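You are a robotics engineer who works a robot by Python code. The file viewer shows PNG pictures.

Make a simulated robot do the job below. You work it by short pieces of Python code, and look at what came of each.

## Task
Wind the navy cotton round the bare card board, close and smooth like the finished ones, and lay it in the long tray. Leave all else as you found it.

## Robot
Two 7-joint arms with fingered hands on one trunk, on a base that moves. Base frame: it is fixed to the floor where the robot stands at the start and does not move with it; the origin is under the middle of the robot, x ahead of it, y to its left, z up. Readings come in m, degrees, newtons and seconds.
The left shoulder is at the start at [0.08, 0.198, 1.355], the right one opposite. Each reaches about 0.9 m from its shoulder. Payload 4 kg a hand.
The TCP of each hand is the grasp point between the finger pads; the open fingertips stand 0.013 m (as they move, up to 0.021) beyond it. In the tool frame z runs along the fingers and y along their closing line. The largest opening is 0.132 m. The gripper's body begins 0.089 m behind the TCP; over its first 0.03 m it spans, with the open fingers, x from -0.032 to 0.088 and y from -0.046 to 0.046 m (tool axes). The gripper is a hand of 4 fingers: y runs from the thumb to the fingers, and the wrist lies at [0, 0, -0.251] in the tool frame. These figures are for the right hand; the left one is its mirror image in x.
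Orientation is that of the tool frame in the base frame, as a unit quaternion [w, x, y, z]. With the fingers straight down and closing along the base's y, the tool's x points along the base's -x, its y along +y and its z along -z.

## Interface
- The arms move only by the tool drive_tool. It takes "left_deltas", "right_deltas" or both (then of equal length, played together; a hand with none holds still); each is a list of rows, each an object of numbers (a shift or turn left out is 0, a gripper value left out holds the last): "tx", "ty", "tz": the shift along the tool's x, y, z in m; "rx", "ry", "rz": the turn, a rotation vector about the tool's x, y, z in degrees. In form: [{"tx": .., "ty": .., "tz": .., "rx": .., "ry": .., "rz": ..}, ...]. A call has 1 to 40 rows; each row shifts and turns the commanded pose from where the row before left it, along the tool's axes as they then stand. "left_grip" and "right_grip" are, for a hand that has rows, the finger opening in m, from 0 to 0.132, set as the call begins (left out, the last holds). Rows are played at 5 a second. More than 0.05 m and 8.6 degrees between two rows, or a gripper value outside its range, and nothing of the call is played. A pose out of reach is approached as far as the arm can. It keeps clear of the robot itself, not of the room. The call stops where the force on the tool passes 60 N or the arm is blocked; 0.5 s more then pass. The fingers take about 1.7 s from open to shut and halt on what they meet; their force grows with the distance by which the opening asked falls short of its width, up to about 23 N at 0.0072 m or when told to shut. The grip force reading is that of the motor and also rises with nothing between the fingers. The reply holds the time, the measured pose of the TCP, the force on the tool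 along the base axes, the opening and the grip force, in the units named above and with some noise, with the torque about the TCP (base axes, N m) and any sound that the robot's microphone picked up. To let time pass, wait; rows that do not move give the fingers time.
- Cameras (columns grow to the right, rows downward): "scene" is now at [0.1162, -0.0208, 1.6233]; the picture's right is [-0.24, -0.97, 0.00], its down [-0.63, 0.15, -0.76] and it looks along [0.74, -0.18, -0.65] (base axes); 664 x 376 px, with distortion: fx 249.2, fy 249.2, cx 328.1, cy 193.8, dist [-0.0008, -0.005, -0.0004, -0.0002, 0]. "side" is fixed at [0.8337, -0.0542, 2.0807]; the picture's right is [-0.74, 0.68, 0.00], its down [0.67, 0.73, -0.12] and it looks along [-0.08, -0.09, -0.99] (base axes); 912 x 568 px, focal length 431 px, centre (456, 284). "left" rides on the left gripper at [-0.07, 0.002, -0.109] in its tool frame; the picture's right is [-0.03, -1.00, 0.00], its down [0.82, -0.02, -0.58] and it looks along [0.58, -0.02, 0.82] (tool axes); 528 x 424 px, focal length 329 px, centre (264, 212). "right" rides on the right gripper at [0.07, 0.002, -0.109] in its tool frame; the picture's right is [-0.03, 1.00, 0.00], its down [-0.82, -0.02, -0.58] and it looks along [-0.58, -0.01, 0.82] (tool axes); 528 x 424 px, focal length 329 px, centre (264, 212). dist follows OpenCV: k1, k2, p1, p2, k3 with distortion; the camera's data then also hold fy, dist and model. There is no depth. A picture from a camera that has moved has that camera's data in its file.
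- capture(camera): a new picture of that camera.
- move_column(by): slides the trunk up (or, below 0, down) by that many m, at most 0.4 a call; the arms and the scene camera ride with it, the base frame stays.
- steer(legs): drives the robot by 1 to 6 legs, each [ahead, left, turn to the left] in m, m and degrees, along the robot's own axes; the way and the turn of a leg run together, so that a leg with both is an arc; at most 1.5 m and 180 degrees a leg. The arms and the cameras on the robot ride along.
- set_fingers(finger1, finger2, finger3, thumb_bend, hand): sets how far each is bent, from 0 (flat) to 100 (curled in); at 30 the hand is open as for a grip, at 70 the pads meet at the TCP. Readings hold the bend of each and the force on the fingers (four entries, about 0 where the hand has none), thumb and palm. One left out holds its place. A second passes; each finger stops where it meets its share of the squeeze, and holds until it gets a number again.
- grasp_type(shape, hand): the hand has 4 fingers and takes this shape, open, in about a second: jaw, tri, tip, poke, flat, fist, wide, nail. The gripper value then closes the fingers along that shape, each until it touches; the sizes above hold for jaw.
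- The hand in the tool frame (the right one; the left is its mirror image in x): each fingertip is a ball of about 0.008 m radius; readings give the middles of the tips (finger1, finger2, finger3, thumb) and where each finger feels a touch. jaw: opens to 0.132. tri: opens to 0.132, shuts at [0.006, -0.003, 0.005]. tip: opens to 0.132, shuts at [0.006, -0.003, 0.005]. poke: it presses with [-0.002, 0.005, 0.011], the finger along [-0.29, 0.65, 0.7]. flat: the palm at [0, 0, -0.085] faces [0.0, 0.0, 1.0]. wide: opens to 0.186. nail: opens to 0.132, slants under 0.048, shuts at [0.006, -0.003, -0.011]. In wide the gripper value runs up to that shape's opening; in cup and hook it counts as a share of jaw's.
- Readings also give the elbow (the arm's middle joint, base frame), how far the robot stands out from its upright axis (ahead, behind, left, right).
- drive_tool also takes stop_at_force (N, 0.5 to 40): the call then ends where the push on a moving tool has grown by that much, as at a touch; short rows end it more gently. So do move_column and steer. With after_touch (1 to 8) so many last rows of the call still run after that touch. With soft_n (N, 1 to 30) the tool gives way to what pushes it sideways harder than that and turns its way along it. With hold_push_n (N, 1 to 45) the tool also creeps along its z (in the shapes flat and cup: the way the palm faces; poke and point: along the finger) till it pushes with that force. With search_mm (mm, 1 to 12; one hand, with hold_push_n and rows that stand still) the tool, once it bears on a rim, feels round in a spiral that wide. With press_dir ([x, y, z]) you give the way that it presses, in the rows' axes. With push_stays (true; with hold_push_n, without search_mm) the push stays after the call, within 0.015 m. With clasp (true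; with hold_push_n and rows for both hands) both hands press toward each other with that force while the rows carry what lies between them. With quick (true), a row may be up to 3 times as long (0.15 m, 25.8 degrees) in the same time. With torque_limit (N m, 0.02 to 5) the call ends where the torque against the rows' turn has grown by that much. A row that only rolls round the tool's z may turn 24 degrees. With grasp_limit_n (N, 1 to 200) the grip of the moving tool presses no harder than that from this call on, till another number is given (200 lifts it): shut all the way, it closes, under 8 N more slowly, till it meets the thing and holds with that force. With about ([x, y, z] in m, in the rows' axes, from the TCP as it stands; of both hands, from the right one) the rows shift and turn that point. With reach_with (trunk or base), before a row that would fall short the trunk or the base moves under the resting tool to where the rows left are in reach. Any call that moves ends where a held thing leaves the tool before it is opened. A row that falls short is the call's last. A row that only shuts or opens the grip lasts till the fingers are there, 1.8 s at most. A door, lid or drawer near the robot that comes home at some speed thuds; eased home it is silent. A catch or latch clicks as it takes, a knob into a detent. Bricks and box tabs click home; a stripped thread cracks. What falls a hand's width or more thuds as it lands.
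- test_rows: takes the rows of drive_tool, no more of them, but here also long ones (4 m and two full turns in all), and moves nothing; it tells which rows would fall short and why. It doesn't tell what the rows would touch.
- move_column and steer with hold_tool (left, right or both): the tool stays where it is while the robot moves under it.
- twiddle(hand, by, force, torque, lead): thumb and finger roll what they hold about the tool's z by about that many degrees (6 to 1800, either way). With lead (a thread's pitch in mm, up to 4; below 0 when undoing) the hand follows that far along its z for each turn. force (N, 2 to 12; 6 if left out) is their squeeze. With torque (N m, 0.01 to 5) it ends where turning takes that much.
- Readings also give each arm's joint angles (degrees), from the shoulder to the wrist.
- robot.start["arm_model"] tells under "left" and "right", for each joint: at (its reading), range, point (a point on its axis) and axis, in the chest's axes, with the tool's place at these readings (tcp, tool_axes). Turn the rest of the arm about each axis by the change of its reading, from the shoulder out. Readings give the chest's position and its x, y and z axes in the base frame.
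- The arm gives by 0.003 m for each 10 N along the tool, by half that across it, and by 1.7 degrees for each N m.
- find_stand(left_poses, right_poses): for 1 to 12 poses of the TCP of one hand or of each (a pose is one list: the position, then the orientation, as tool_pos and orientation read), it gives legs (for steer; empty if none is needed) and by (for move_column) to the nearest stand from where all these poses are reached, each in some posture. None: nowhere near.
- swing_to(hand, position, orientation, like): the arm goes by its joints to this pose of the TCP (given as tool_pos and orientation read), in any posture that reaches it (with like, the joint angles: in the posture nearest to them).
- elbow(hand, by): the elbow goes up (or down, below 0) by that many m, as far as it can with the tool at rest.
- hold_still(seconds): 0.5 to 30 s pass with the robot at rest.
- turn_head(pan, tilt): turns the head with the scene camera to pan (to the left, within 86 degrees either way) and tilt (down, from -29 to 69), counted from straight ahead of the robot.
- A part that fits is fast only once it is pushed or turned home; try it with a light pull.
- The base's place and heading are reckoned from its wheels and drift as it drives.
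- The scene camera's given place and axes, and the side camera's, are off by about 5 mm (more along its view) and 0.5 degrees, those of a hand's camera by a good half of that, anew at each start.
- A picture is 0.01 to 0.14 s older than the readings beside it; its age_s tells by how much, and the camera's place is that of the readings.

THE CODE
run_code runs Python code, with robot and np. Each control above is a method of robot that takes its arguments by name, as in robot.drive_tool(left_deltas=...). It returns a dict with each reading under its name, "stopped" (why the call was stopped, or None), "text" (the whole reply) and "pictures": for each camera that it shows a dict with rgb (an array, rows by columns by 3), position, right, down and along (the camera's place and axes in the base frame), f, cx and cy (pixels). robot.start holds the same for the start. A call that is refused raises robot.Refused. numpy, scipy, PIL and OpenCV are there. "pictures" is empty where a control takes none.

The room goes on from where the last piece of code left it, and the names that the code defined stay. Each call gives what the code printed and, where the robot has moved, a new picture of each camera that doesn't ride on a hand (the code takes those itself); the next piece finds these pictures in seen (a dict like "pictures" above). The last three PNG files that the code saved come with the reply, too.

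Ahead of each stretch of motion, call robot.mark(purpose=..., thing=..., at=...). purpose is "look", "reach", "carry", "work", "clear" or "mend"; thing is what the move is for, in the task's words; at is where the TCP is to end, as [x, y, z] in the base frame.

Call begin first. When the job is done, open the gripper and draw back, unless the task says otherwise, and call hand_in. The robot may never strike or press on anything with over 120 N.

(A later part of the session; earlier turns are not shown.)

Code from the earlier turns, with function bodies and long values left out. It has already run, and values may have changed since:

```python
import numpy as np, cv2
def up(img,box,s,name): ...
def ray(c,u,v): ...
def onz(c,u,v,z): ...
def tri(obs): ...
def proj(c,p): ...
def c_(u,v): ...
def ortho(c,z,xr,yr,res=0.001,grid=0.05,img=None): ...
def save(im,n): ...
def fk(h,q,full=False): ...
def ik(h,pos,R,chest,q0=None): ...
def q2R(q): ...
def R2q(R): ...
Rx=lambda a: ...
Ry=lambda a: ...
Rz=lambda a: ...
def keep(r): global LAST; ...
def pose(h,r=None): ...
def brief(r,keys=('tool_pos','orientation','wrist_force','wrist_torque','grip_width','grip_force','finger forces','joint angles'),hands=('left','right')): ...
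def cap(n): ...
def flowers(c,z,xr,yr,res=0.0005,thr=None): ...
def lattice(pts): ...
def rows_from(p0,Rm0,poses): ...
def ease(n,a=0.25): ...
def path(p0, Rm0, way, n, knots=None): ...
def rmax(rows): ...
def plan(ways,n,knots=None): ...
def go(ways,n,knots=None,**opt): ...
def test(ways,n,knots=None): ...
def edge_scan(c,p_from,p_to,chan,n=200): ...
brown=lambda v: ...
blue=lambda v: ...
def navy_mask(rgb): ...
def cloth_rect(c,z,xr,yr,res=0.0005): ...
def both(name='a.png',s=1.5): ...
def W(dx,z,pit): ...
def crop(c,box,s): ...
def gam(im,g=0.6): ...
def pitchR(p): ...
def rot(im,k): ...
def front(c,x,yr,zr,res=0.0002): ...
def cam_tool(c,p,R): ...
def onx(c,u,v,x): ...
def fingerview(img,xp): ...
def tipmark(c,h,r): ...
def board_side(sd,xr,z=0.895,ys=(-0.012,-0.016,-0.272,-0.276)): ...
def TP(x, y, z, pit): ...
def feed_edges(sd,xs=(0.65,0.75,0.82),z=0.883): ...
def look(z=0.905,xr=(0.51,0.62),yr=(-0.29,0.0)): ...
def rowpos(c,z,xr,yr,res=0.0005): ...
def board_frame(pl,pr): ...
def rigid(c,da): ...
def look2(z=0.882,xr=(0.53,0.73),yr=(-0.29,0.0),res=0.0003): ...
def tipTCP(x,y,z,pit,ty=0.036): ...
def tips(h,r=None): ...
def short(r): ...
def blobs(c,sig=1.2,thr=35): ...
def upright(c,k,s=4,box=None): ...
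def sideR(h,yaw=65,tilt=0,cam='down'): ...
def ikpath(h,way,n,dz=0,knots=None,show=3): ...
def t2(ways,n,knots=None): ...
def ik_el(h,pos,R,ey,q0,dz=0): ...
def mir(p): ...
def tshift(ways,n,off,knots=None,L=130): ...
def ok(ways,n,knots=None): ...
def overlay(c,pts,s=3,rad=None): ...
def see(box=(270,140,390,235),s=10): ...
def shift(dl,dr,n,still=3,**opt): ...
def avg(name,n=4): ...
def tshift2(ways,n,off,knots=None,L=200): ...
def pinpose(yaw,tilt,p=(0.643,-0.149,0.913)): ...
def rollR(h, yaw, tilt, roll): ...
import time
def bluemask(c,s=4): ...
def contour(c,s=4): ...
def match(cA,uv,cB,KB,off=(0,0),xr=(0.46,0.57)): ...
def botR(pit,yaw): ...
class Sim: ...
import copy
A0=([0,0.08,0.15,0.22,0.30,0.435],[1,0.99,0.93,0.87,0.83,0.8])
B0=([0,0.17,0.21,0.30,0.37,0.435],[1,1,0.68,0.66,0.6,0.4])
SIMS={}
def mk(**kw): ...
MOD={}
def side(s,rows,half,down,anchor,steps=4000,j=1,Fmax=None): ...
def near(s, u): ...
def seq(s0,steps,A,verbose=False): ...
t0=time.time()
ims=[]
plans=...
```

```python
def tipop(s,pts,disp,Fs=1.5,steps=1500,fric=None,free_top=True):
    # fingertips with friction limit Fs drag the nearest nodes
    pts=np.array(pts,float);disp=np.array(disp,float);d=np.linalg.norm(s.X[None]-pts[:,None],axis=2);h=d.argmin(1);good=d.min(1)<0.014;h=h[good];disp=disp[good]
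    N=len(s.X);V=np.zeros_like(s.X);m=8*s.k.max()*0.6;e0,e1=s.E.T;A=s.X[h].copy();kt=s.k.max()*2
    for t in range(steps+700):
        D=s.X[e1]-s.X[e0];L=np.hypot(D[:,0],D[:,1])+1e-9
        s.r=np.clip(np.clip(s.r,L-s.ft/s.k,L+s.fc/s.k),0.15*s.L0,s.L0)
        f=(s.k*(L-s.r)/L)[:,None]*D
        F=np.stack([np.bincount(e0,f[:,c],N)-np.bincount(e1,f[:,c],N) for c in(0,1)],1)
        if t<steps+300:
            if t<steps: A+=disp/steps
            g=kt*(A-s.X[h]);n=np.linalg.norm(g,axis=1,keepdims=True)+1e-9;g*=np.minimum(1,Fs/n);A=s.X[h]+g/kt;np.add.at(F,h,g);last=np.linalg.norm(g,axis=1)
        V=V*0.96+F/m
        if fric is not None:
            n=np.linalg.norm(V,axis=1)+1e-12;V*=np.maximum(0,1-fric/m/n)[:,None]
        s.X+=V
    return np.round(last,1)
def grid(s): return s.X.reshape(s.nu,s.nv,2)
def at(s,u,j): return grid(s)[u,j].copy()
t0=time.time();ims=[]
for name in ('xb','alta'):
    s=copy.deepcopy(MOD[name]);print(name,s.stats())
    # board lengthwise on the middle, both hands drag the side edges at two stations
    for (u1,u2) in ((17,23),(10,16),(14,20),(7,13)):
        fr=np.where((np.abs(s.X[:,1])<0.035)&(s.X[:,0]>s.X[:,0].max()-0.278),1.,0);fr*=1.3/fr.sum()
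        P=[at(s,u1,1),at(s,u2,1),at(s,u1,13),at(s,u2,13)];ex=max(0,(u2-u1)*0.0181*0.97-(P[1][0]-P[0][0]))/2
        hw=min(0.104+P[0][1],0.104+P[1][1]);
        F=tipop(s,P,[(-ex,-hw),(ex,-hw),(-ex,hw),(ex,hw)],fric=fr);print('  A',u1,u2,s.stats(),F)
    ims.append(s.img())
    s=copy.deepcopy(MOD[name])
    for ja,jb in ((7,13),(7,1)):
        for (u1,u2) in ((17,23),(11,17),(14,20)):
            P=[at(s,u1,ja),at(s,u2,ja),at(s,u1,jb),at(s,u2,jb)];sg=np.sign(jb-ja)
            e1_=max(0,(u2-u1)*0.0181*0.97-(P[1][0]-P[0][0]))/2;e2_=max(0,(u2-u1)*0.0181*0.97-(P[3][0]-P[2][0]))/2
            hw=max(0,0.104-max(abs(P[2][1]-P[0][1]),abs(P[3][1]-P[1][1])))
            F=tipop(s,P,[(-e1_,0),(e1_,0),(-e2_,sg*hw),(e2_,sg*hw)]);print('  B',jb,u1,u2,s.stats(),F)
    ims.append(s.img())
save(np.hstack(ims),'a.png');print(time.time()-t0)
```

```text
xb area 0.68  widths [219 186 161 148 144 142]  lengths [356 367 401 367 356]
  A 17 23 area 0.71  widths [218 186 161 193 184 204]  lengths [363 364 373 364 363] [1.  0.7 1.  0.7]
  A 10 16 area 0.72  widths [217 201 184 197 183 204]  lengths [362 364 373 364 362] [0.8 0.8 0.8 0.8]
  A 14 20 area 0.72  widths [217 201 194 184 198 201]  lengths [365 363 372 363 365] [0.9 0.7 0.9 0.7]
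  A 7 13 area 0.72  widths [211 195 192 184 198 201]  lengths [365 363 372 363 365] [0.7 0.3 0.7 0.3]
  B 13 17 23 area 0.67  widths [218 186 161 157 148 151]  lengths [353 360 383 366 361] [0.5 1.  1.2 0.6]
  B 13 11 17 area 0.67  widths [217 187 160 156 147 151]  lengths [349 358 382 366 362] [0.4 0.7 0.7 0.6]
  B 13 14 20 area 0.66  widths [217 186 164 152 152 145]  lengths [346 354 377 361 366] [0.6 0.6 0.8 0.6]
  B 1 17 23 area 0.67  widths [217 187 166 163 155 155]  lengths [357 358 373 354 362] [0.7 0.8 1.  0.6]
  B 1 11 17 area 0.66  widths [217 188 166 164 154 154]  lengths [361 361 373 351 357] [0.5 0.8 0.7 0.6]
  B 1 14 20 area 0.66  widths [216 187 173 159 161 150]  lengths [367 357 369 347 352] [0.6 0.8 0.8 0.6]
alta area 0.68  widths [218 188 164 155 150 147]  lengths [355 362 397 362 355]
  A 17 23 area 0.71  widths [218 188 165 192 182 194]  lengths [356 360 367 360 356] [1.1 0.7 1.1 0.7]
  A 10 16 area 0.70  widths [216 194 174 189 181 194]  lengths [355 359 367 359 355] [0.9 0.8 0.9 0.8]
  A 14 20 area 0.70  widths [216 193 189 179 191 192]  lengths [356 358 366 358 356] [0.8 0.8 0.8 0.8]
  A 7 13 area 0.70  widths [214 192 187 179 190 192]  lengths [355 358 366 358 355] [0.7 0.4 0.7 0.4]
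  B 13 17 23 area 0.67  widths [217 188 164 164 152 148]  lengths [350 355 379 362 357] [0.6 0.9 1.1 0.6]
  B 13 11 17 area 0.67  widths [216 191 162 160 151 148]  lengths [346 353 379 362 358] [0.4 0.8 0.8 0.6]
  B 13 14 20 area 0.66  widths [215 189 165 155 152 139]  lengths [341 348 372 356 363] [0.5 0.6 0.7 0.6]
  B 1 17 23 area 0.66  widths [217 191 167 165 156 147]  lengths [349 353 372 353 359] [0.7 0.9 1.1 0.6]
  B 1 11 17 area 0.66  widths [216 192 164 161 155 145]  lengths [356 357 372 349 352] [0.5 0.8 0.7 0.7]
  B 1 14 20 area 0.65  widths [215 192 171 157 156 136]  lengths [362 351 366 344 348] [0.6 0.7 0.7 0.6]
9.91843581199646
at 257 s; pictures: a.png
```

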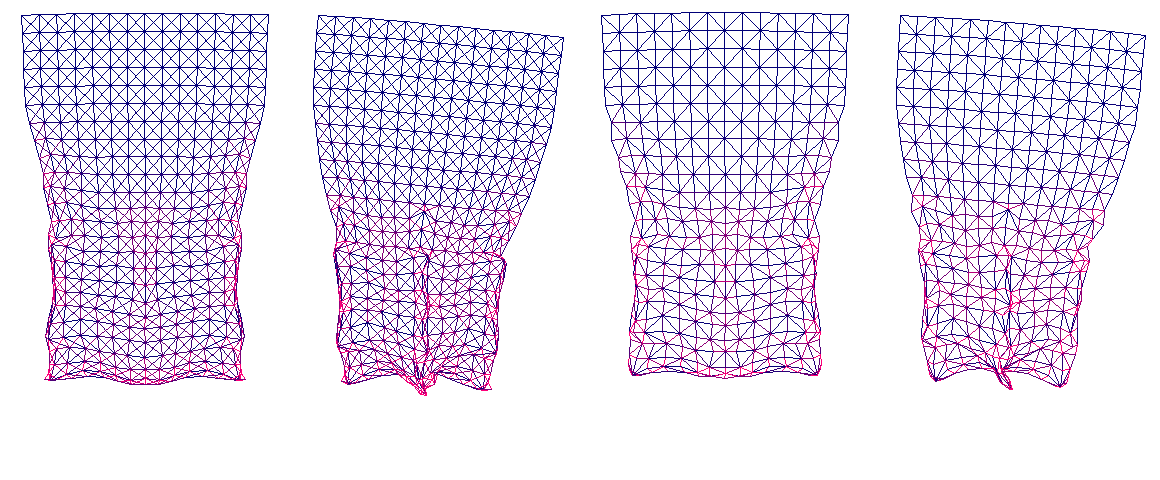

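```python
Ra_=avg('right',3)
r=keep(robot.hold_still(seconds=12)); short(r)
Rb_=avg('right',3)
a=cv2.cvtColor(Ra_['rgb'],cv2.COLOR_RGB2GRAY);b=cv2.cvtColor(Rb_['rgb'],cv2.COLOR_RGB2GRAY)
B,_=blobs(Ra_);p1,st,er=cv2.calcOpticalFlowPyrLK(a,b,B.astype(np.float32).reshape(-1,1,2),None,winSize=(15,15))
d=p1.reshape(-1,2)-B;print(len(B),np.round(np.median(d,0),3),np.round(np.percentile(np.linalg.norm(d,axis=1),[50,90,100]),3))
save(np.dstack([a,b,b]),'a.png')
```

```text
t 269.4 stop None []
   left [0.6331, -0.1534, 0.9374] F [-0.4, -0.2, 0.7] w 0.0904 ff [0.0, 0.1, 0.0, 0.1, 0.0, 0.1]
   right [0.4764, -0.1541, 0.6411] F [-0.1, 0.0, 0.0] w 0.0545 ff [0.0, 0.0, 0.0, 0.0, 0.1, 0.0]
202 [ 1.078 -0.538] [1.222 2.424 3.275]
at 269 s; pictures: scene, side, a.png
```

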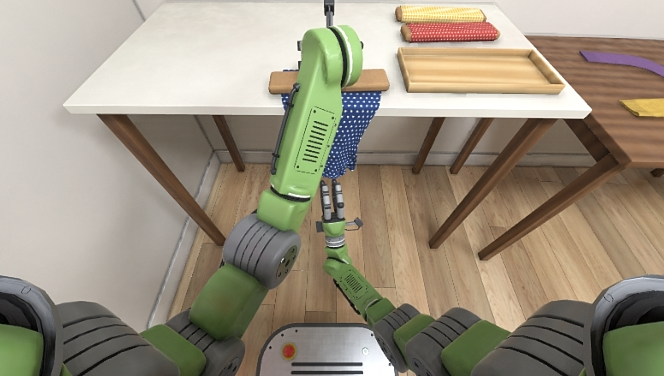

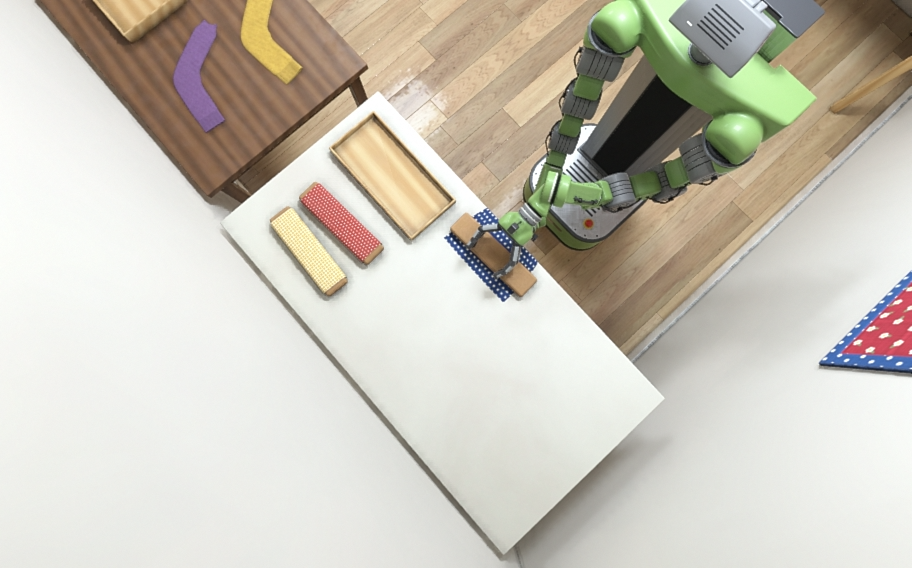

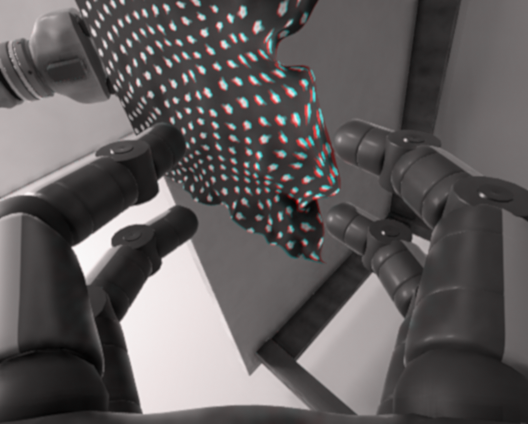

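```python
r=keep(robot.hold_still(seconds=10))
Rc_=avg('right',3)
def flow(c1,c2):
    a=cv2.cvtColor(c1['rgb'],cv2.COLOR_RGB2GRAY);b=cv2.cvtColor(c2['rgb'],cv2.COLOR_RGB2GRAY)
    B,_=blobs(c1);p1,st,er=cv2.calcOpticalFlowPyrLK(a,b,B.astype(np.float32).reshape(-1,1,2),None,winSize=(15,15))
    d=p1.reshape(-1,2)-B;print(len(B),np.round(np.median(d,0),3),np.round(np.percentile(np.linalg.norm(d,axis=1),[50,90,100]),3));return B,d
B,d=flow(Rb_,Rc_)
```

```text
201 [-0.019 -0.027] [0.034 0.048 0.134]
at 279 s; pictures: scene, side
```

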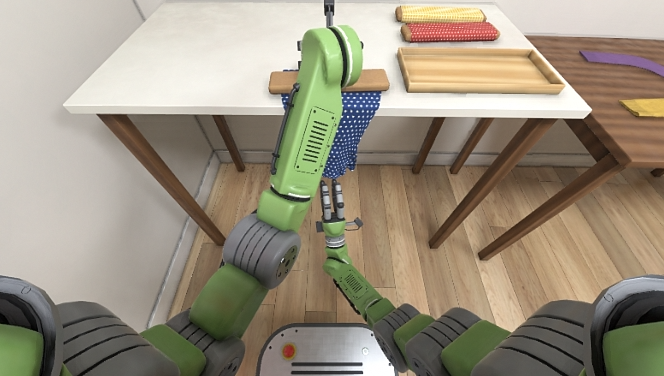

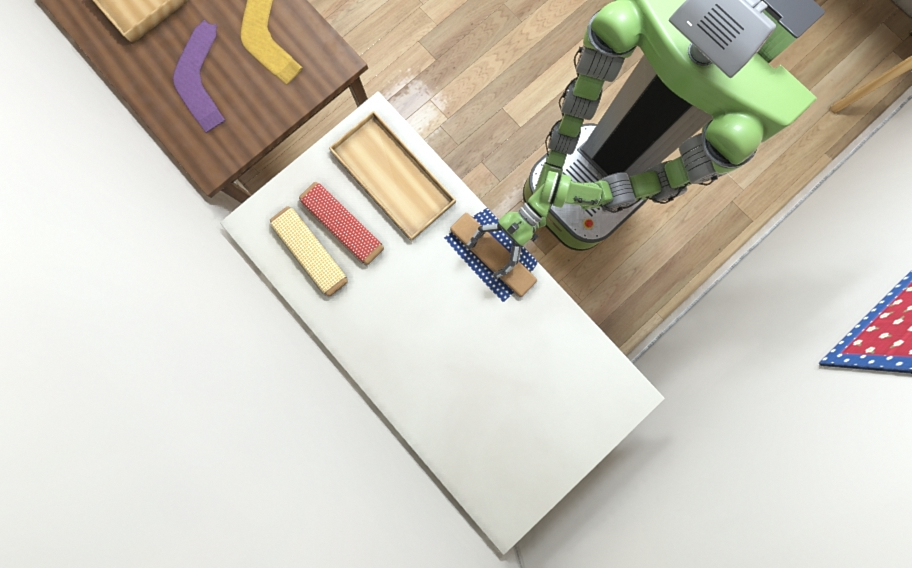

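```python
def tube(s,u0,u1,half=0.108,Fs=1.2,steps=2000,st=None,lockend=True):
    # rows u0..u1 lie on top of the board; the rest is under it (hoop held, sideways friction)
    g=grid(s);st=st or (u0+1,u1-1);h=np.array([s.I[st[0],1],s.I[st[1],1],s.I[st[0],13],s.I[st[1],13]])
    tg=np.array([-half,-half,half,half]);A=s.X[h].copy();disp=np.zeros((4,2));disp[:,1]=tg-A[:,1]
    U=np.repeat(np.arange(s.nu),s.nv);under=((U<u0-1)&(U>=u0-5))|((U>u1+1)&(U<=u1+5));fr=np.where(under,1.3/60,0.0)
    edge=(U==u0-1)|(U==u0)|(U==u1)|(U==u1+1);frx=fr+np.where(edge,0.06,0)
    N=len(s.X);V=np.zeros_like(s.X);m=8*s.k.max()*0.6;e0,e1=s.E.T;kt=s.k.max()*2
    for t in range(steps+700):
        D=s.X[e1]-s.X[e0];L=np.hypot(D[:,0],D[:,1])+1e-9
        s.r=np.clip(np.clip(s.r,L-s.ft/s.k,L+s.fc/s.k),0.15*s.L0,s.L0)
        f=(s.k*(L-s.r)/L)[:,None]*D
        F=np.stack([np.bincount(e0,f[:,c],N)-np.bincount(e1,f[:,c],N) for c in(0,1)],1)
        if t<steps+300:
            if t<steps: A+=disp/steps
            q=kt*(A-s.X[h]);n=np.linalg.norm(q,axis=1,keepdims=True)+1e-9;q*=np.minimum(1,Fs/n);A=s.X[h]+q/kt;np.add.at(F,h,q);last=np.linalg.norm(q,axis=1)
        V=V*0.96+F/m
        V[:,0]*=np.maximum(0,1-frx/m/(np.abs(V[:,0])+1e-12));V[:,1]*=np.maximum(0,1-(fr+np.where(edge,0.02,0))/m/(np.abs(V[:,1])+1e-12))
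        s.X+=V
    return np.round(last,1)
def onecorner(s,j,to,anchor=None):
    h=s.I[23,j];tg=s.X[h].copy();tg[:,0]=s.X[0,0]+to
    o=s.run(h,tg,3000,anchor=anchor,settle=500);s.run(steps=0,settle=400);return round(o[1],1)
t0=time.time();ims=[]
for name in ('xb',):
  for var in ('none','single','two','two+waist'):
    s=copy.deepcopy(MOD[name])
    if var=='single': print(onecorner(s,[1,3],0.395),onecorner(s,[11,13],0.395))
    if var.startswith('two'): side(s,[23],0.1,0.07,1.8)
    if var=='two+waist': side(s,near(s,17),0.085,0.02,1.8)
    print(var,s.stats())
    top=s.top;s.top=s.I[:18].ravel();side(s,[23],0.106,0.02,0.9);s.top=top;print('   flap',s.stats())
    print('   t1',tube(s,14,18),s.stats());print('   t2',tube(s,9,13),s.stats());ims.append(s.img())
save(np.hstack(ims),'a.png');print(time.time()-t0)
```

```text
none area 0.68  widths [219 186 161 148 144 142]  lengths [356 367 401 367 356]
   flap area 0.68  widths [219 186 161 148 154 210]  lengths [363 364 364 364 363]
   t1 [1.  1.1 1.  1.1] area 0.71  widths [218 186 187 185 162 210]  lengths [362 364 364 364 362]
   t2 [0.6 0.8 0.6 0.8] area 0.72  widths [218 212 187 185 161 210]  lengths [361 364 364 364 361]
0.7 0.7
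single area 0.68  widths [218 186 161 139 121 132]  lengths [381 392 400 392 382]
   flap area 0.69  widths [218 186 161 139 145 206]  lengths [367 375 375 375 368]
   t1 [0.9 1.1 0.9 1.1] area 0.72  widths [218 186 186 187 156 206]  lengths [366 375 376 375 367]
   t2 [0.6 0.8 0.6 0.8] area 0.73  widths [217 212 186 187 154 205]  lengths [366 374 375 374 366]
two area 0.70  widths [216 179 145 140 160 197]  lengths [400 395 389 395 400]
   flap area 0.70  widths [216 179 145 140 161 209]  lengths [394 391 387 391 394]
   t1 [1.  1.1 1.  1.1] area 0.75  widths [215 179 191 190 167 209]  lengths [393 391 387 391 393]
   t2 [0.7 0.7 0.7 0.7] area 0.77  widths [215 211 192 190 166 209]  lengths [392 390 387 390 392]
two+waist area 0.71  widths [213 177 165 172 160 197]  lengths [394 389 383 389 394]
   flap area 0.71  widths [213 177 165 172 161 209]  lengths [389 386 381 386 389]
   t1 [1.1 1.1 1.1 1.1] area 0.73  widths [213 177 187 190 162 209]  lengths [386 384 380 384 386]
   t2 [0.7 0.7 0.7 0.7] area 0.75  widths [213 205 188 190 162 209]  lengths [386 384 380 384 386]
15.944239854812622
at 279 s; pictures: a.png
```

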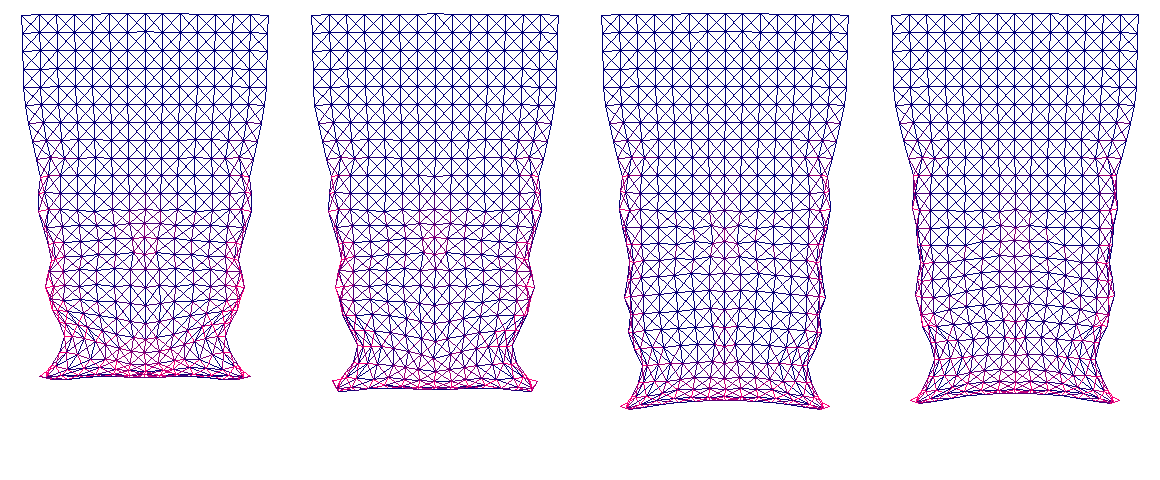

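```python
RL0=sideR('left',58,0,'up');RR0=sideR('right',58,0,'up')
for tl in (15,22):
    wl=[(np.array([0.59,-0.152,0.97]),pose('left')[1]),(np.array([0.485,-0.14,0.955]),rollR('left',0,0,90)),(np.array([0.465,-0.10,0.83]),rollR('left',-5,tl,90)),(np.array([0.465,-0.04,0.70]),rollR('left',12,tl,90)),(np.array([0.485,-0.02,0.68]),rollR('left',45,6,90)),(np.array([0.50,-0.035,0.685]),RL0)]
    wr=[(np.array([0.45,-0.20,0.635]),pitchR(-130)),(np.array([0.46,-0.26,0.645]),rollR('right',25,30,70)),(np.array([0.49,-0.275,0.675]),rollR('right',50,8,90)),(np.array([0.50,-0.265,0.685]),RR0)]
    print(tl,ok({'left':wl},30),ok({'right':wr},30),[rmax(v) for v in plan({'left':wl,'right':wr},30).values()])
```

```text
15 True True [(np.float64(0.03728844184565469), np.float64(5.7719681806815695)), (np.float64(0.014576676894503158), np.float64(4.890966839181087))]
22 True True [(np.float64(0.0376304963076711), np.float64(5.873630324579429)), (np.float64(0.014576676894503158), np.float64(4.890966839181087))]
at 279 s; pictures: scene, side
```

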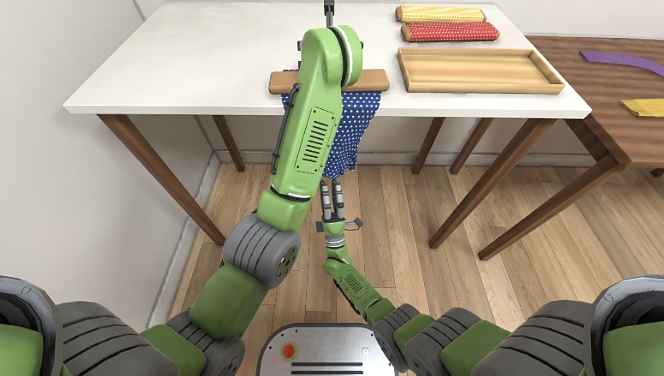

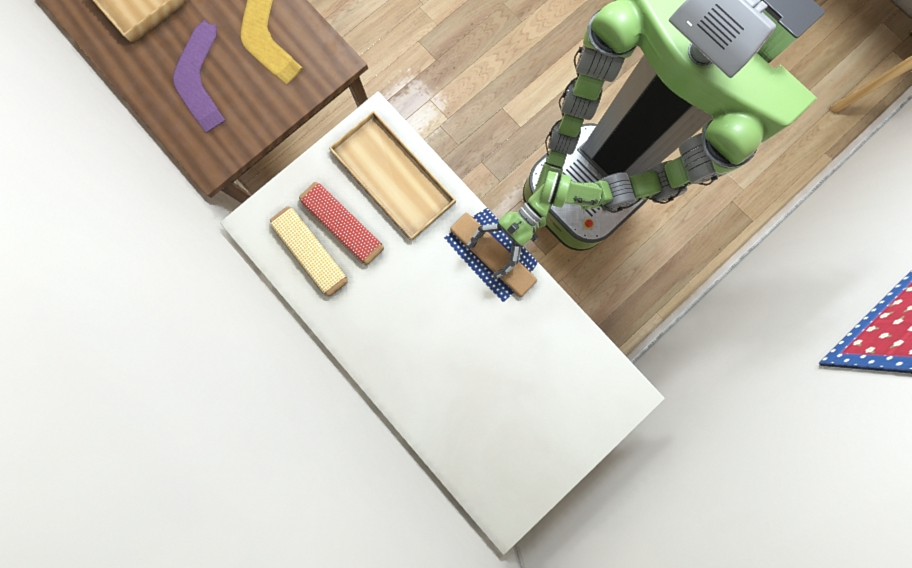

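```python
robot.mark(purpose='mend',thing='navy cotton',at=[0.50,-0.035,0.685])
if ok({'left':wl,'right':wr},30):
    r=go({'left':wl,'right':wr},30,left_grip=0.045,right_grip=0.045); short(r)
V=see((265,85,395,205),8)
S4=avg('scene',3)
save(front(S4,0.518,(-0.29,-0.01),(0.60,0.92),0.0003),'a.png')
```

```text
t 286.4 stop None []
   left [0.4998, -0.0336, 0.6839] F [0.3, -1.0, 0.2] w 0.0449 ff [0.0, 0.0, 0.1, 0.0, 0.1, 0.0]
   right [0.5009, -0.2646, 0.6847] F [-0.3, 0.5, -0.1] w 0.0453 ff [0.1, 0.1, 0.1, 0.0, 0.1, 0.1]
at 286 s; pictures: scene, side, b.png, c.png, a.png
```

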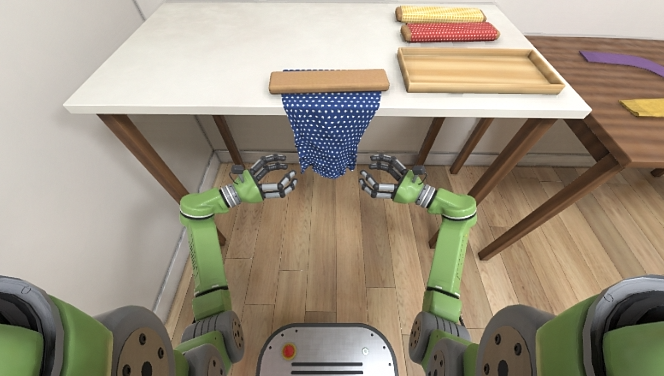

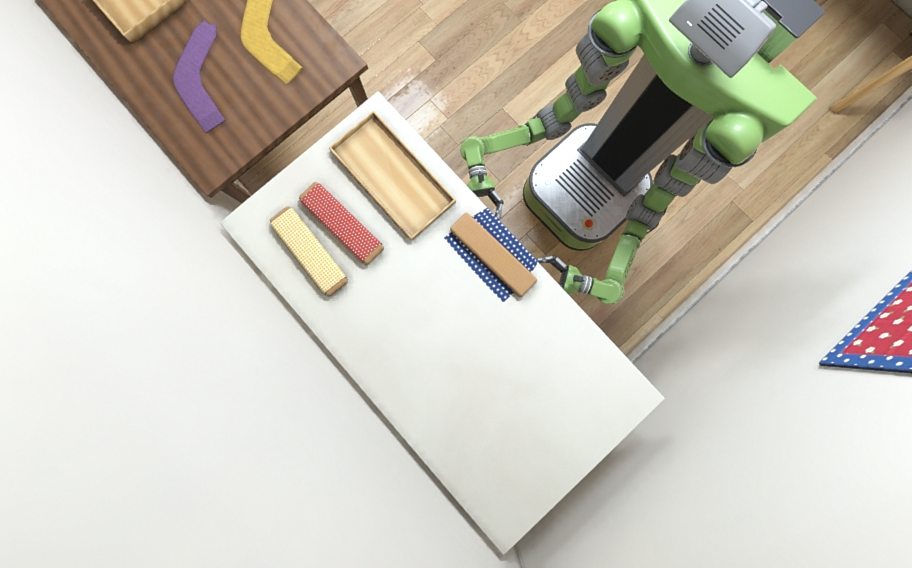

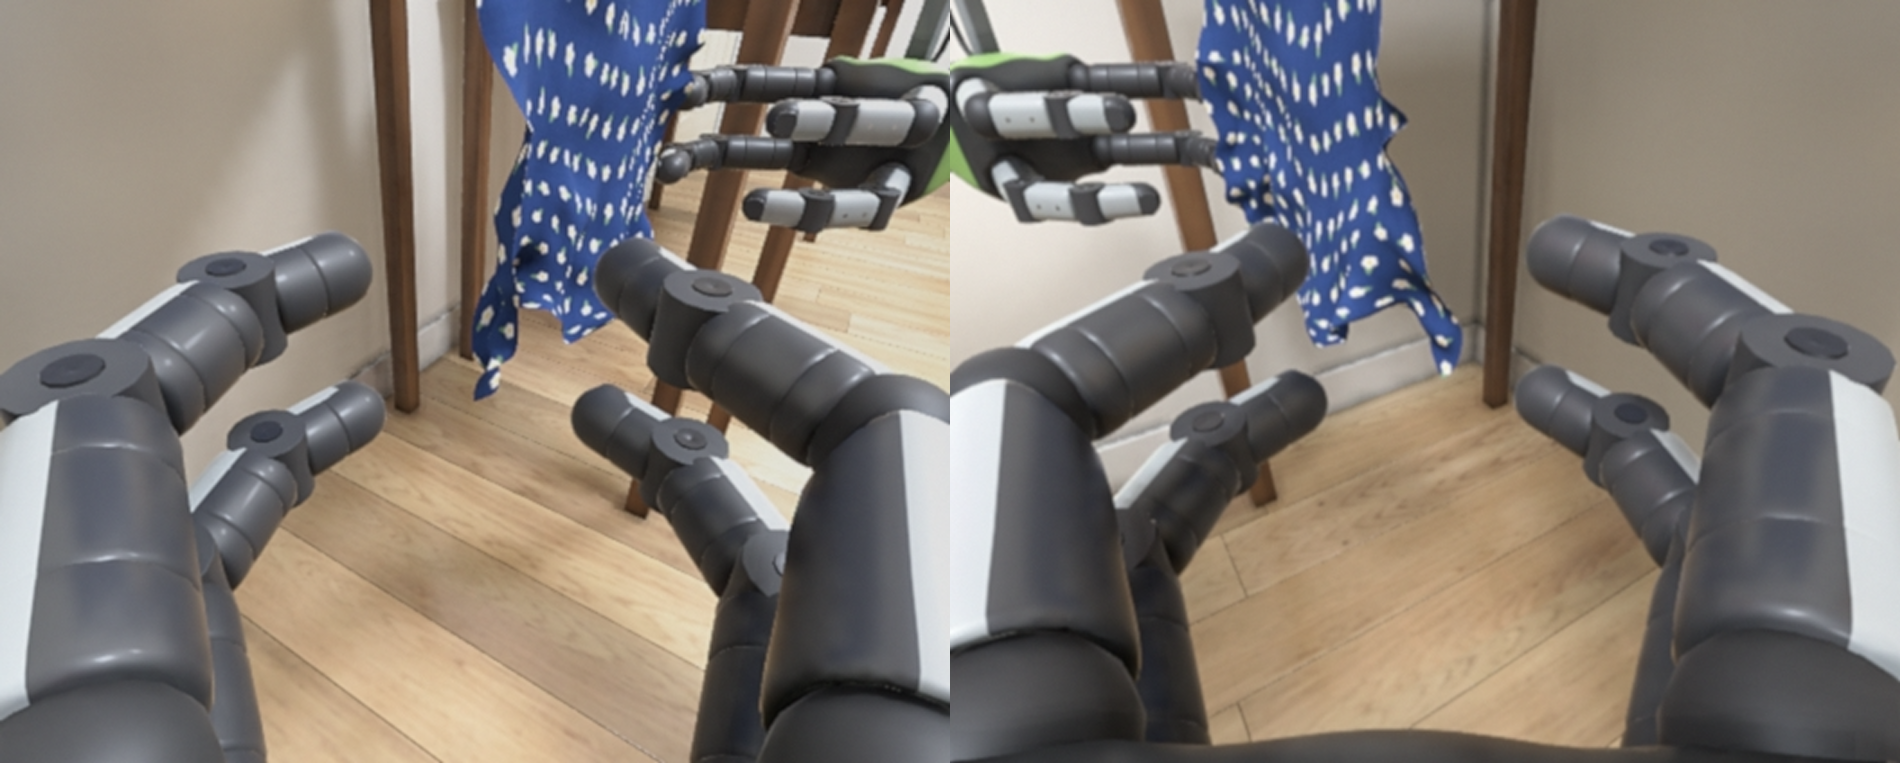

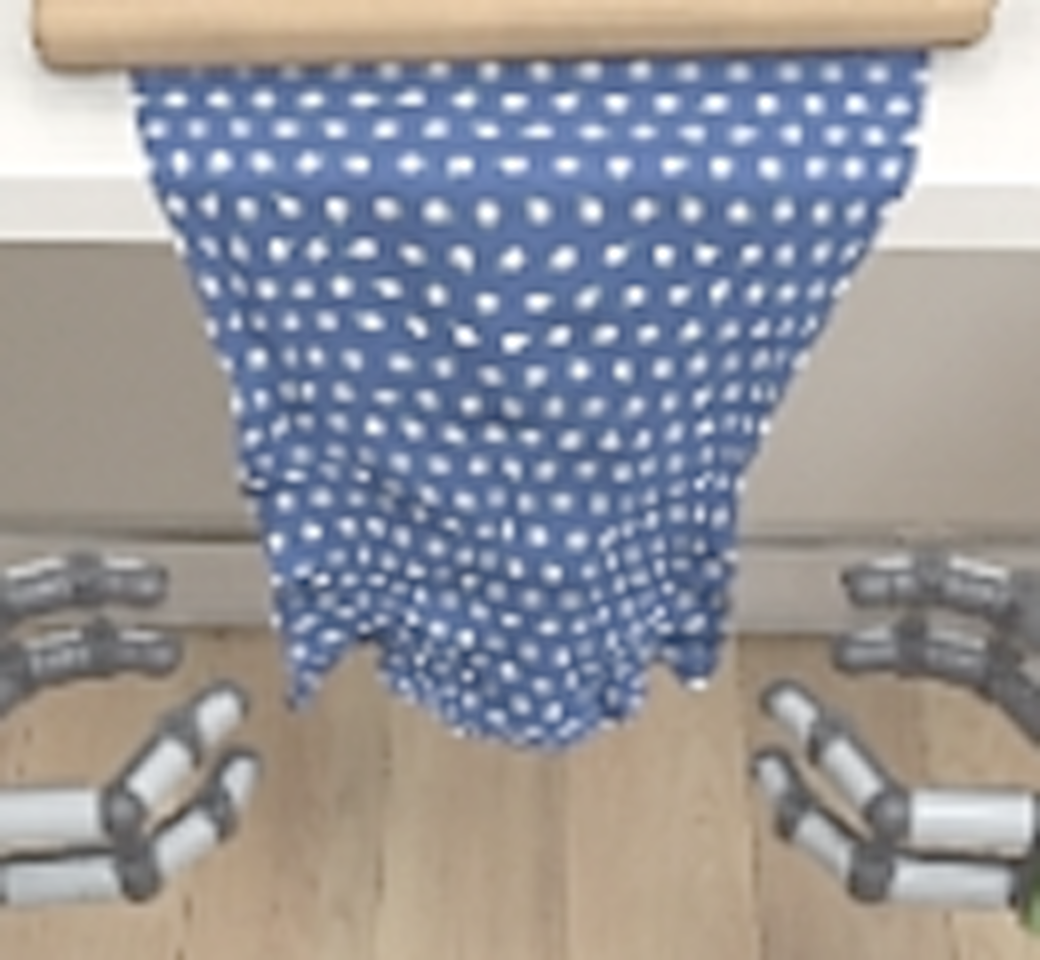

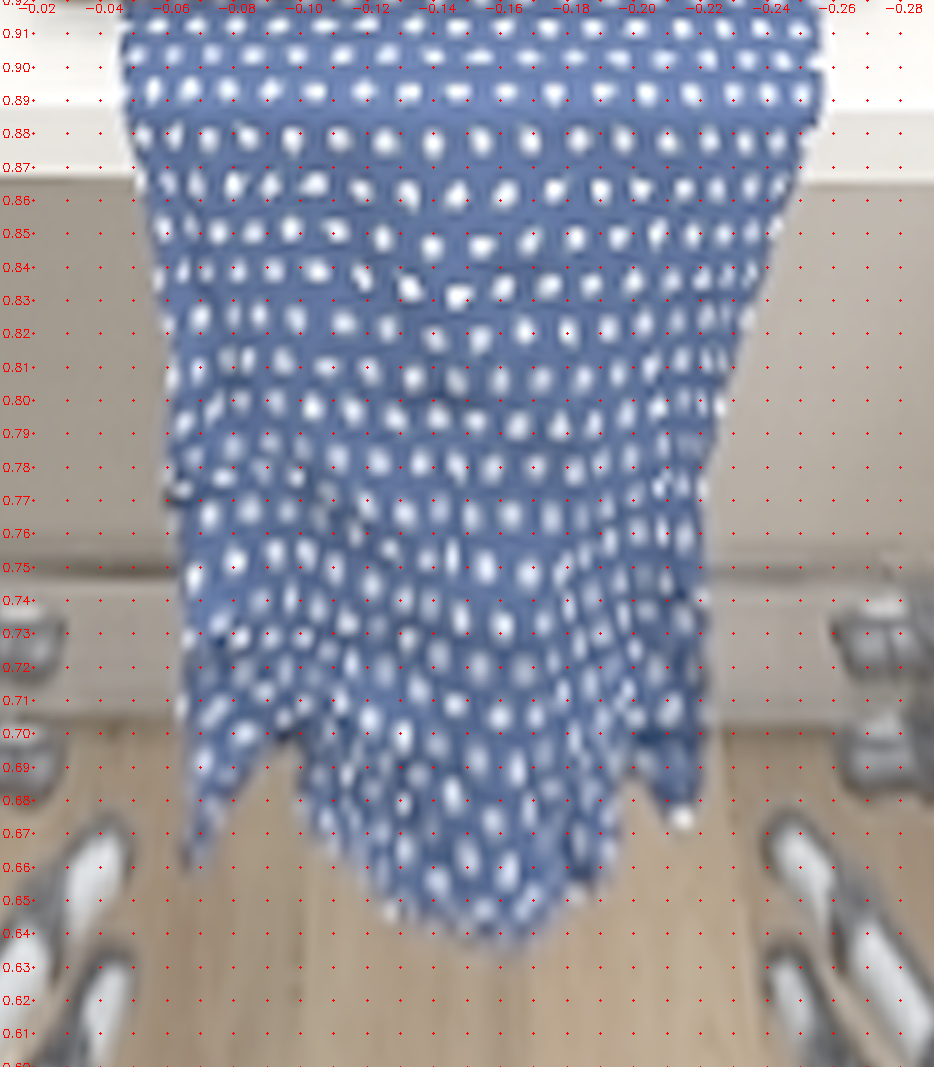

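```python
so=np.array([1.7,2.8])
def sc(u,v,box=(265,85),s=8): return (u/s+box[0]-0.5+so[0],v/s+box[1]-0.5+so[1])
print(tri([(V['l'],477/1.8,400/1.8),(S4,*sc(293,710))]))
print(tri([(V['r'],(1443-950)/1.8,376/1.8),(S4,*sc(700,690))]))
K4=contour(S4);KL=K4[(K4[:,0]<305)&(K4[:,1]>140)];KR=K4[(K4[:,0]>353)&(K4[:,1]>140)]
for uv in [(474,345),(476,305),(498,262),(496,200),(518,160)]: print('L',uv,match(V['l'],(uv[0]/1.8,uv[1]/1.8),S4,KL,so))
for uv in [(1462,335),(1445,305),(1428,280),(1420,230),(1405,185)]: print('R',uv,match(V['r'],((uv[0]-950)/1.8,uv[1]/1.8),S4,KR,so))
```

```text
(array([ 0.5205, -0.0692,  0.6408]), [np.float64(0.0015184946811248122), np.float64(0.0015184946811245272)])
(array([ 0.532 , -0.2237,  0.6428]), [np.float64(0.0005369658513765842), np.float64(0.000536965851376483)])
L (474, 345) [([0.523, -0.071, 0.658], np.float64(0.0)), ([0.527, -0.078, 0.653], np.float64(0.0))]
L (476, 305) [([0.522, -0.07, 0.672], np.float64(0.0)), ([0.529, -0.082, 0.665], np.float64(1.9))]
L (498, 262) [([0.516, -0.071, 0.687], np.float64(0.1))]
L (496, 200) [([0.516, -0.068, 0.704], np.float64(0.1))]
L (518, 160) [([0.511, -0.07, 0.714], np.float64(0.1))]
R (1462, 335) [([0.536, -0.229, 0.66], np.float64(0.1))]
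R (1445, 305) [([0.531, -0.227, 0.672], np.float64(0.0))]
R (1428, 280) [([0.525, -0.228, 0.682], np.float64(0.0))]
R (1420, 230) [([0.523, -0.227, 0.697], np.float64(0.1))]
R (1405, 185) [([0.519, -0.226, 0.709], np.float64(0.0))]
at 286 s; pictures: none, as the robot has not moved
```

```python
PL=np.array([0.515,-0.075,0.676]);PR=np.array([0.526,-0.223,0.677])
def swing(h,ang,L,half,yc=-0.151):
    a=np.radians(ang);s=1 if h=='left' else -1
    return (np.array([0.522+L*np.sin(a),yc+s*half,0.856-L*np.cos(a)]),Ry(-ang)@(RL0 if h=='left' else RR0))
print(np.round(swing('left',30,0.2,0.1)[1],2))
for ang in (30,22):
    w={h:[(P,R),swing(h,ang,0.185,0.085),swing(h,ang,0.215,0.113)] for h,P,R in (('left',PL,RL0),('right',PR,RR0))}
    print(ang,ok(w,24))
```

```text
[[ 0.5   0.73  0.46]
 [ 0.    0.53 -0.85]
 [-0.87  0.42  0.26]]
30 True
22 True
at 286 s; pictures: scene, side
```

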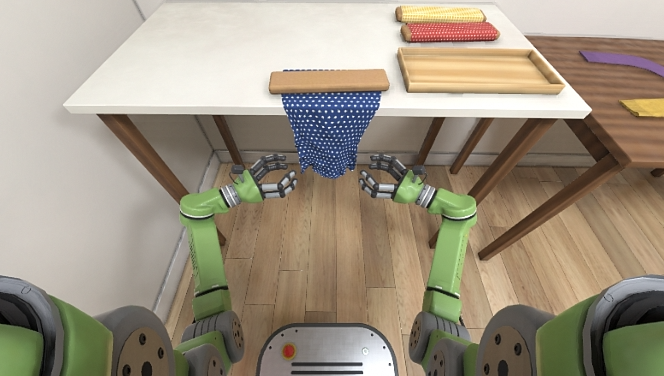

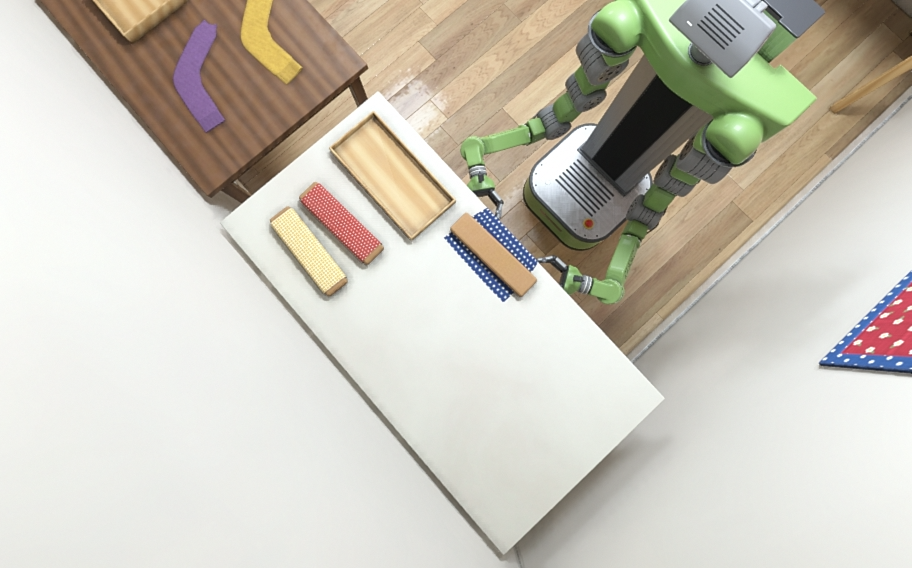

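```python
robot.mark(purpose='mend',thing='navy cotton',at=[0.515,-0.075,0.676])
r=go({'left':[(PL,RL0)],'right':[(PR,RR0)]},5); short(r)
r=keep(robot.drive_tool(left_deltas=[{}]*2,right_deltas=[{}]*2,left_grip=0.0,right_grip=0.0,grasp_limit_n=12)); short(r)
Vp=both('a.png',1.8)
robot.mark(purpose='mend',thing='navy cotton',at=[0.62,-0.05,0.68])
w={h:[swing(h,22,0.186,0.083),swing(h,30,0.203,0.10)] for h in ('left','right')}
if ok(w,16):
    kw=plan(w,16)
    for k in kw: kw[k]+=[{}]*3
    r=keep(robot.drive_tool(**kw)); short(r)
V=see((265,60,395,180),8)
print(board_side(V['d'],0.57))
```

```text
t 287.8 stop None []
   left [0.5141, -0.0742, 0.6756] F [0.2, 0.7, 1.2] w 0.0449 ff [0.0, 0.0, 0.0, 0.0, 0.0, 0.0]
   right [0.5254, -0.2247, 0.6775] F [-0.5, 0.4, -1.0] w 0.0453 ff [0.1, 0.1, 0.1, 0.0, 0.0, 0.1]
t 290.1 stop None []
   left [0.514, -0.0739, 0.6757] F [0.1, -0.1, -0.2] w 0.0 ff [0.0, 0.0, 0.1, 0.0, 0.1, 0.0]
   right [0.5255, -0.2247, 0.6777] F [0.7, 0.5, 0.0] w 0.0002 ff [0.1, 0.1, 0.1, 0.0, 0.1, 0.1]
t 294.6 stop None []
   left [0.6254, -0.0506, 0.681] F [-0.6, -0.6, 0.4] w 0.0 ff [0.0, 0.1, 0.1, 0.0, 0.1, 0.0]
   right [0.6221, -0.2497, 0.6806] F [-0.2, 0.4, 0.6] w 0.0002 ff [0.0, 0.0, 0.0, 0.1, 0.0, 0.0]
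[(-0.012, 0.5708, 0.6306), (-0.016, 0.571, 0.6318), (-0.272, 0.5754, 0.6491), (-0.276, 0.5758, 0.6508)]
at 296 s; pictures: scene, side, a.png, b.png, c.png
```

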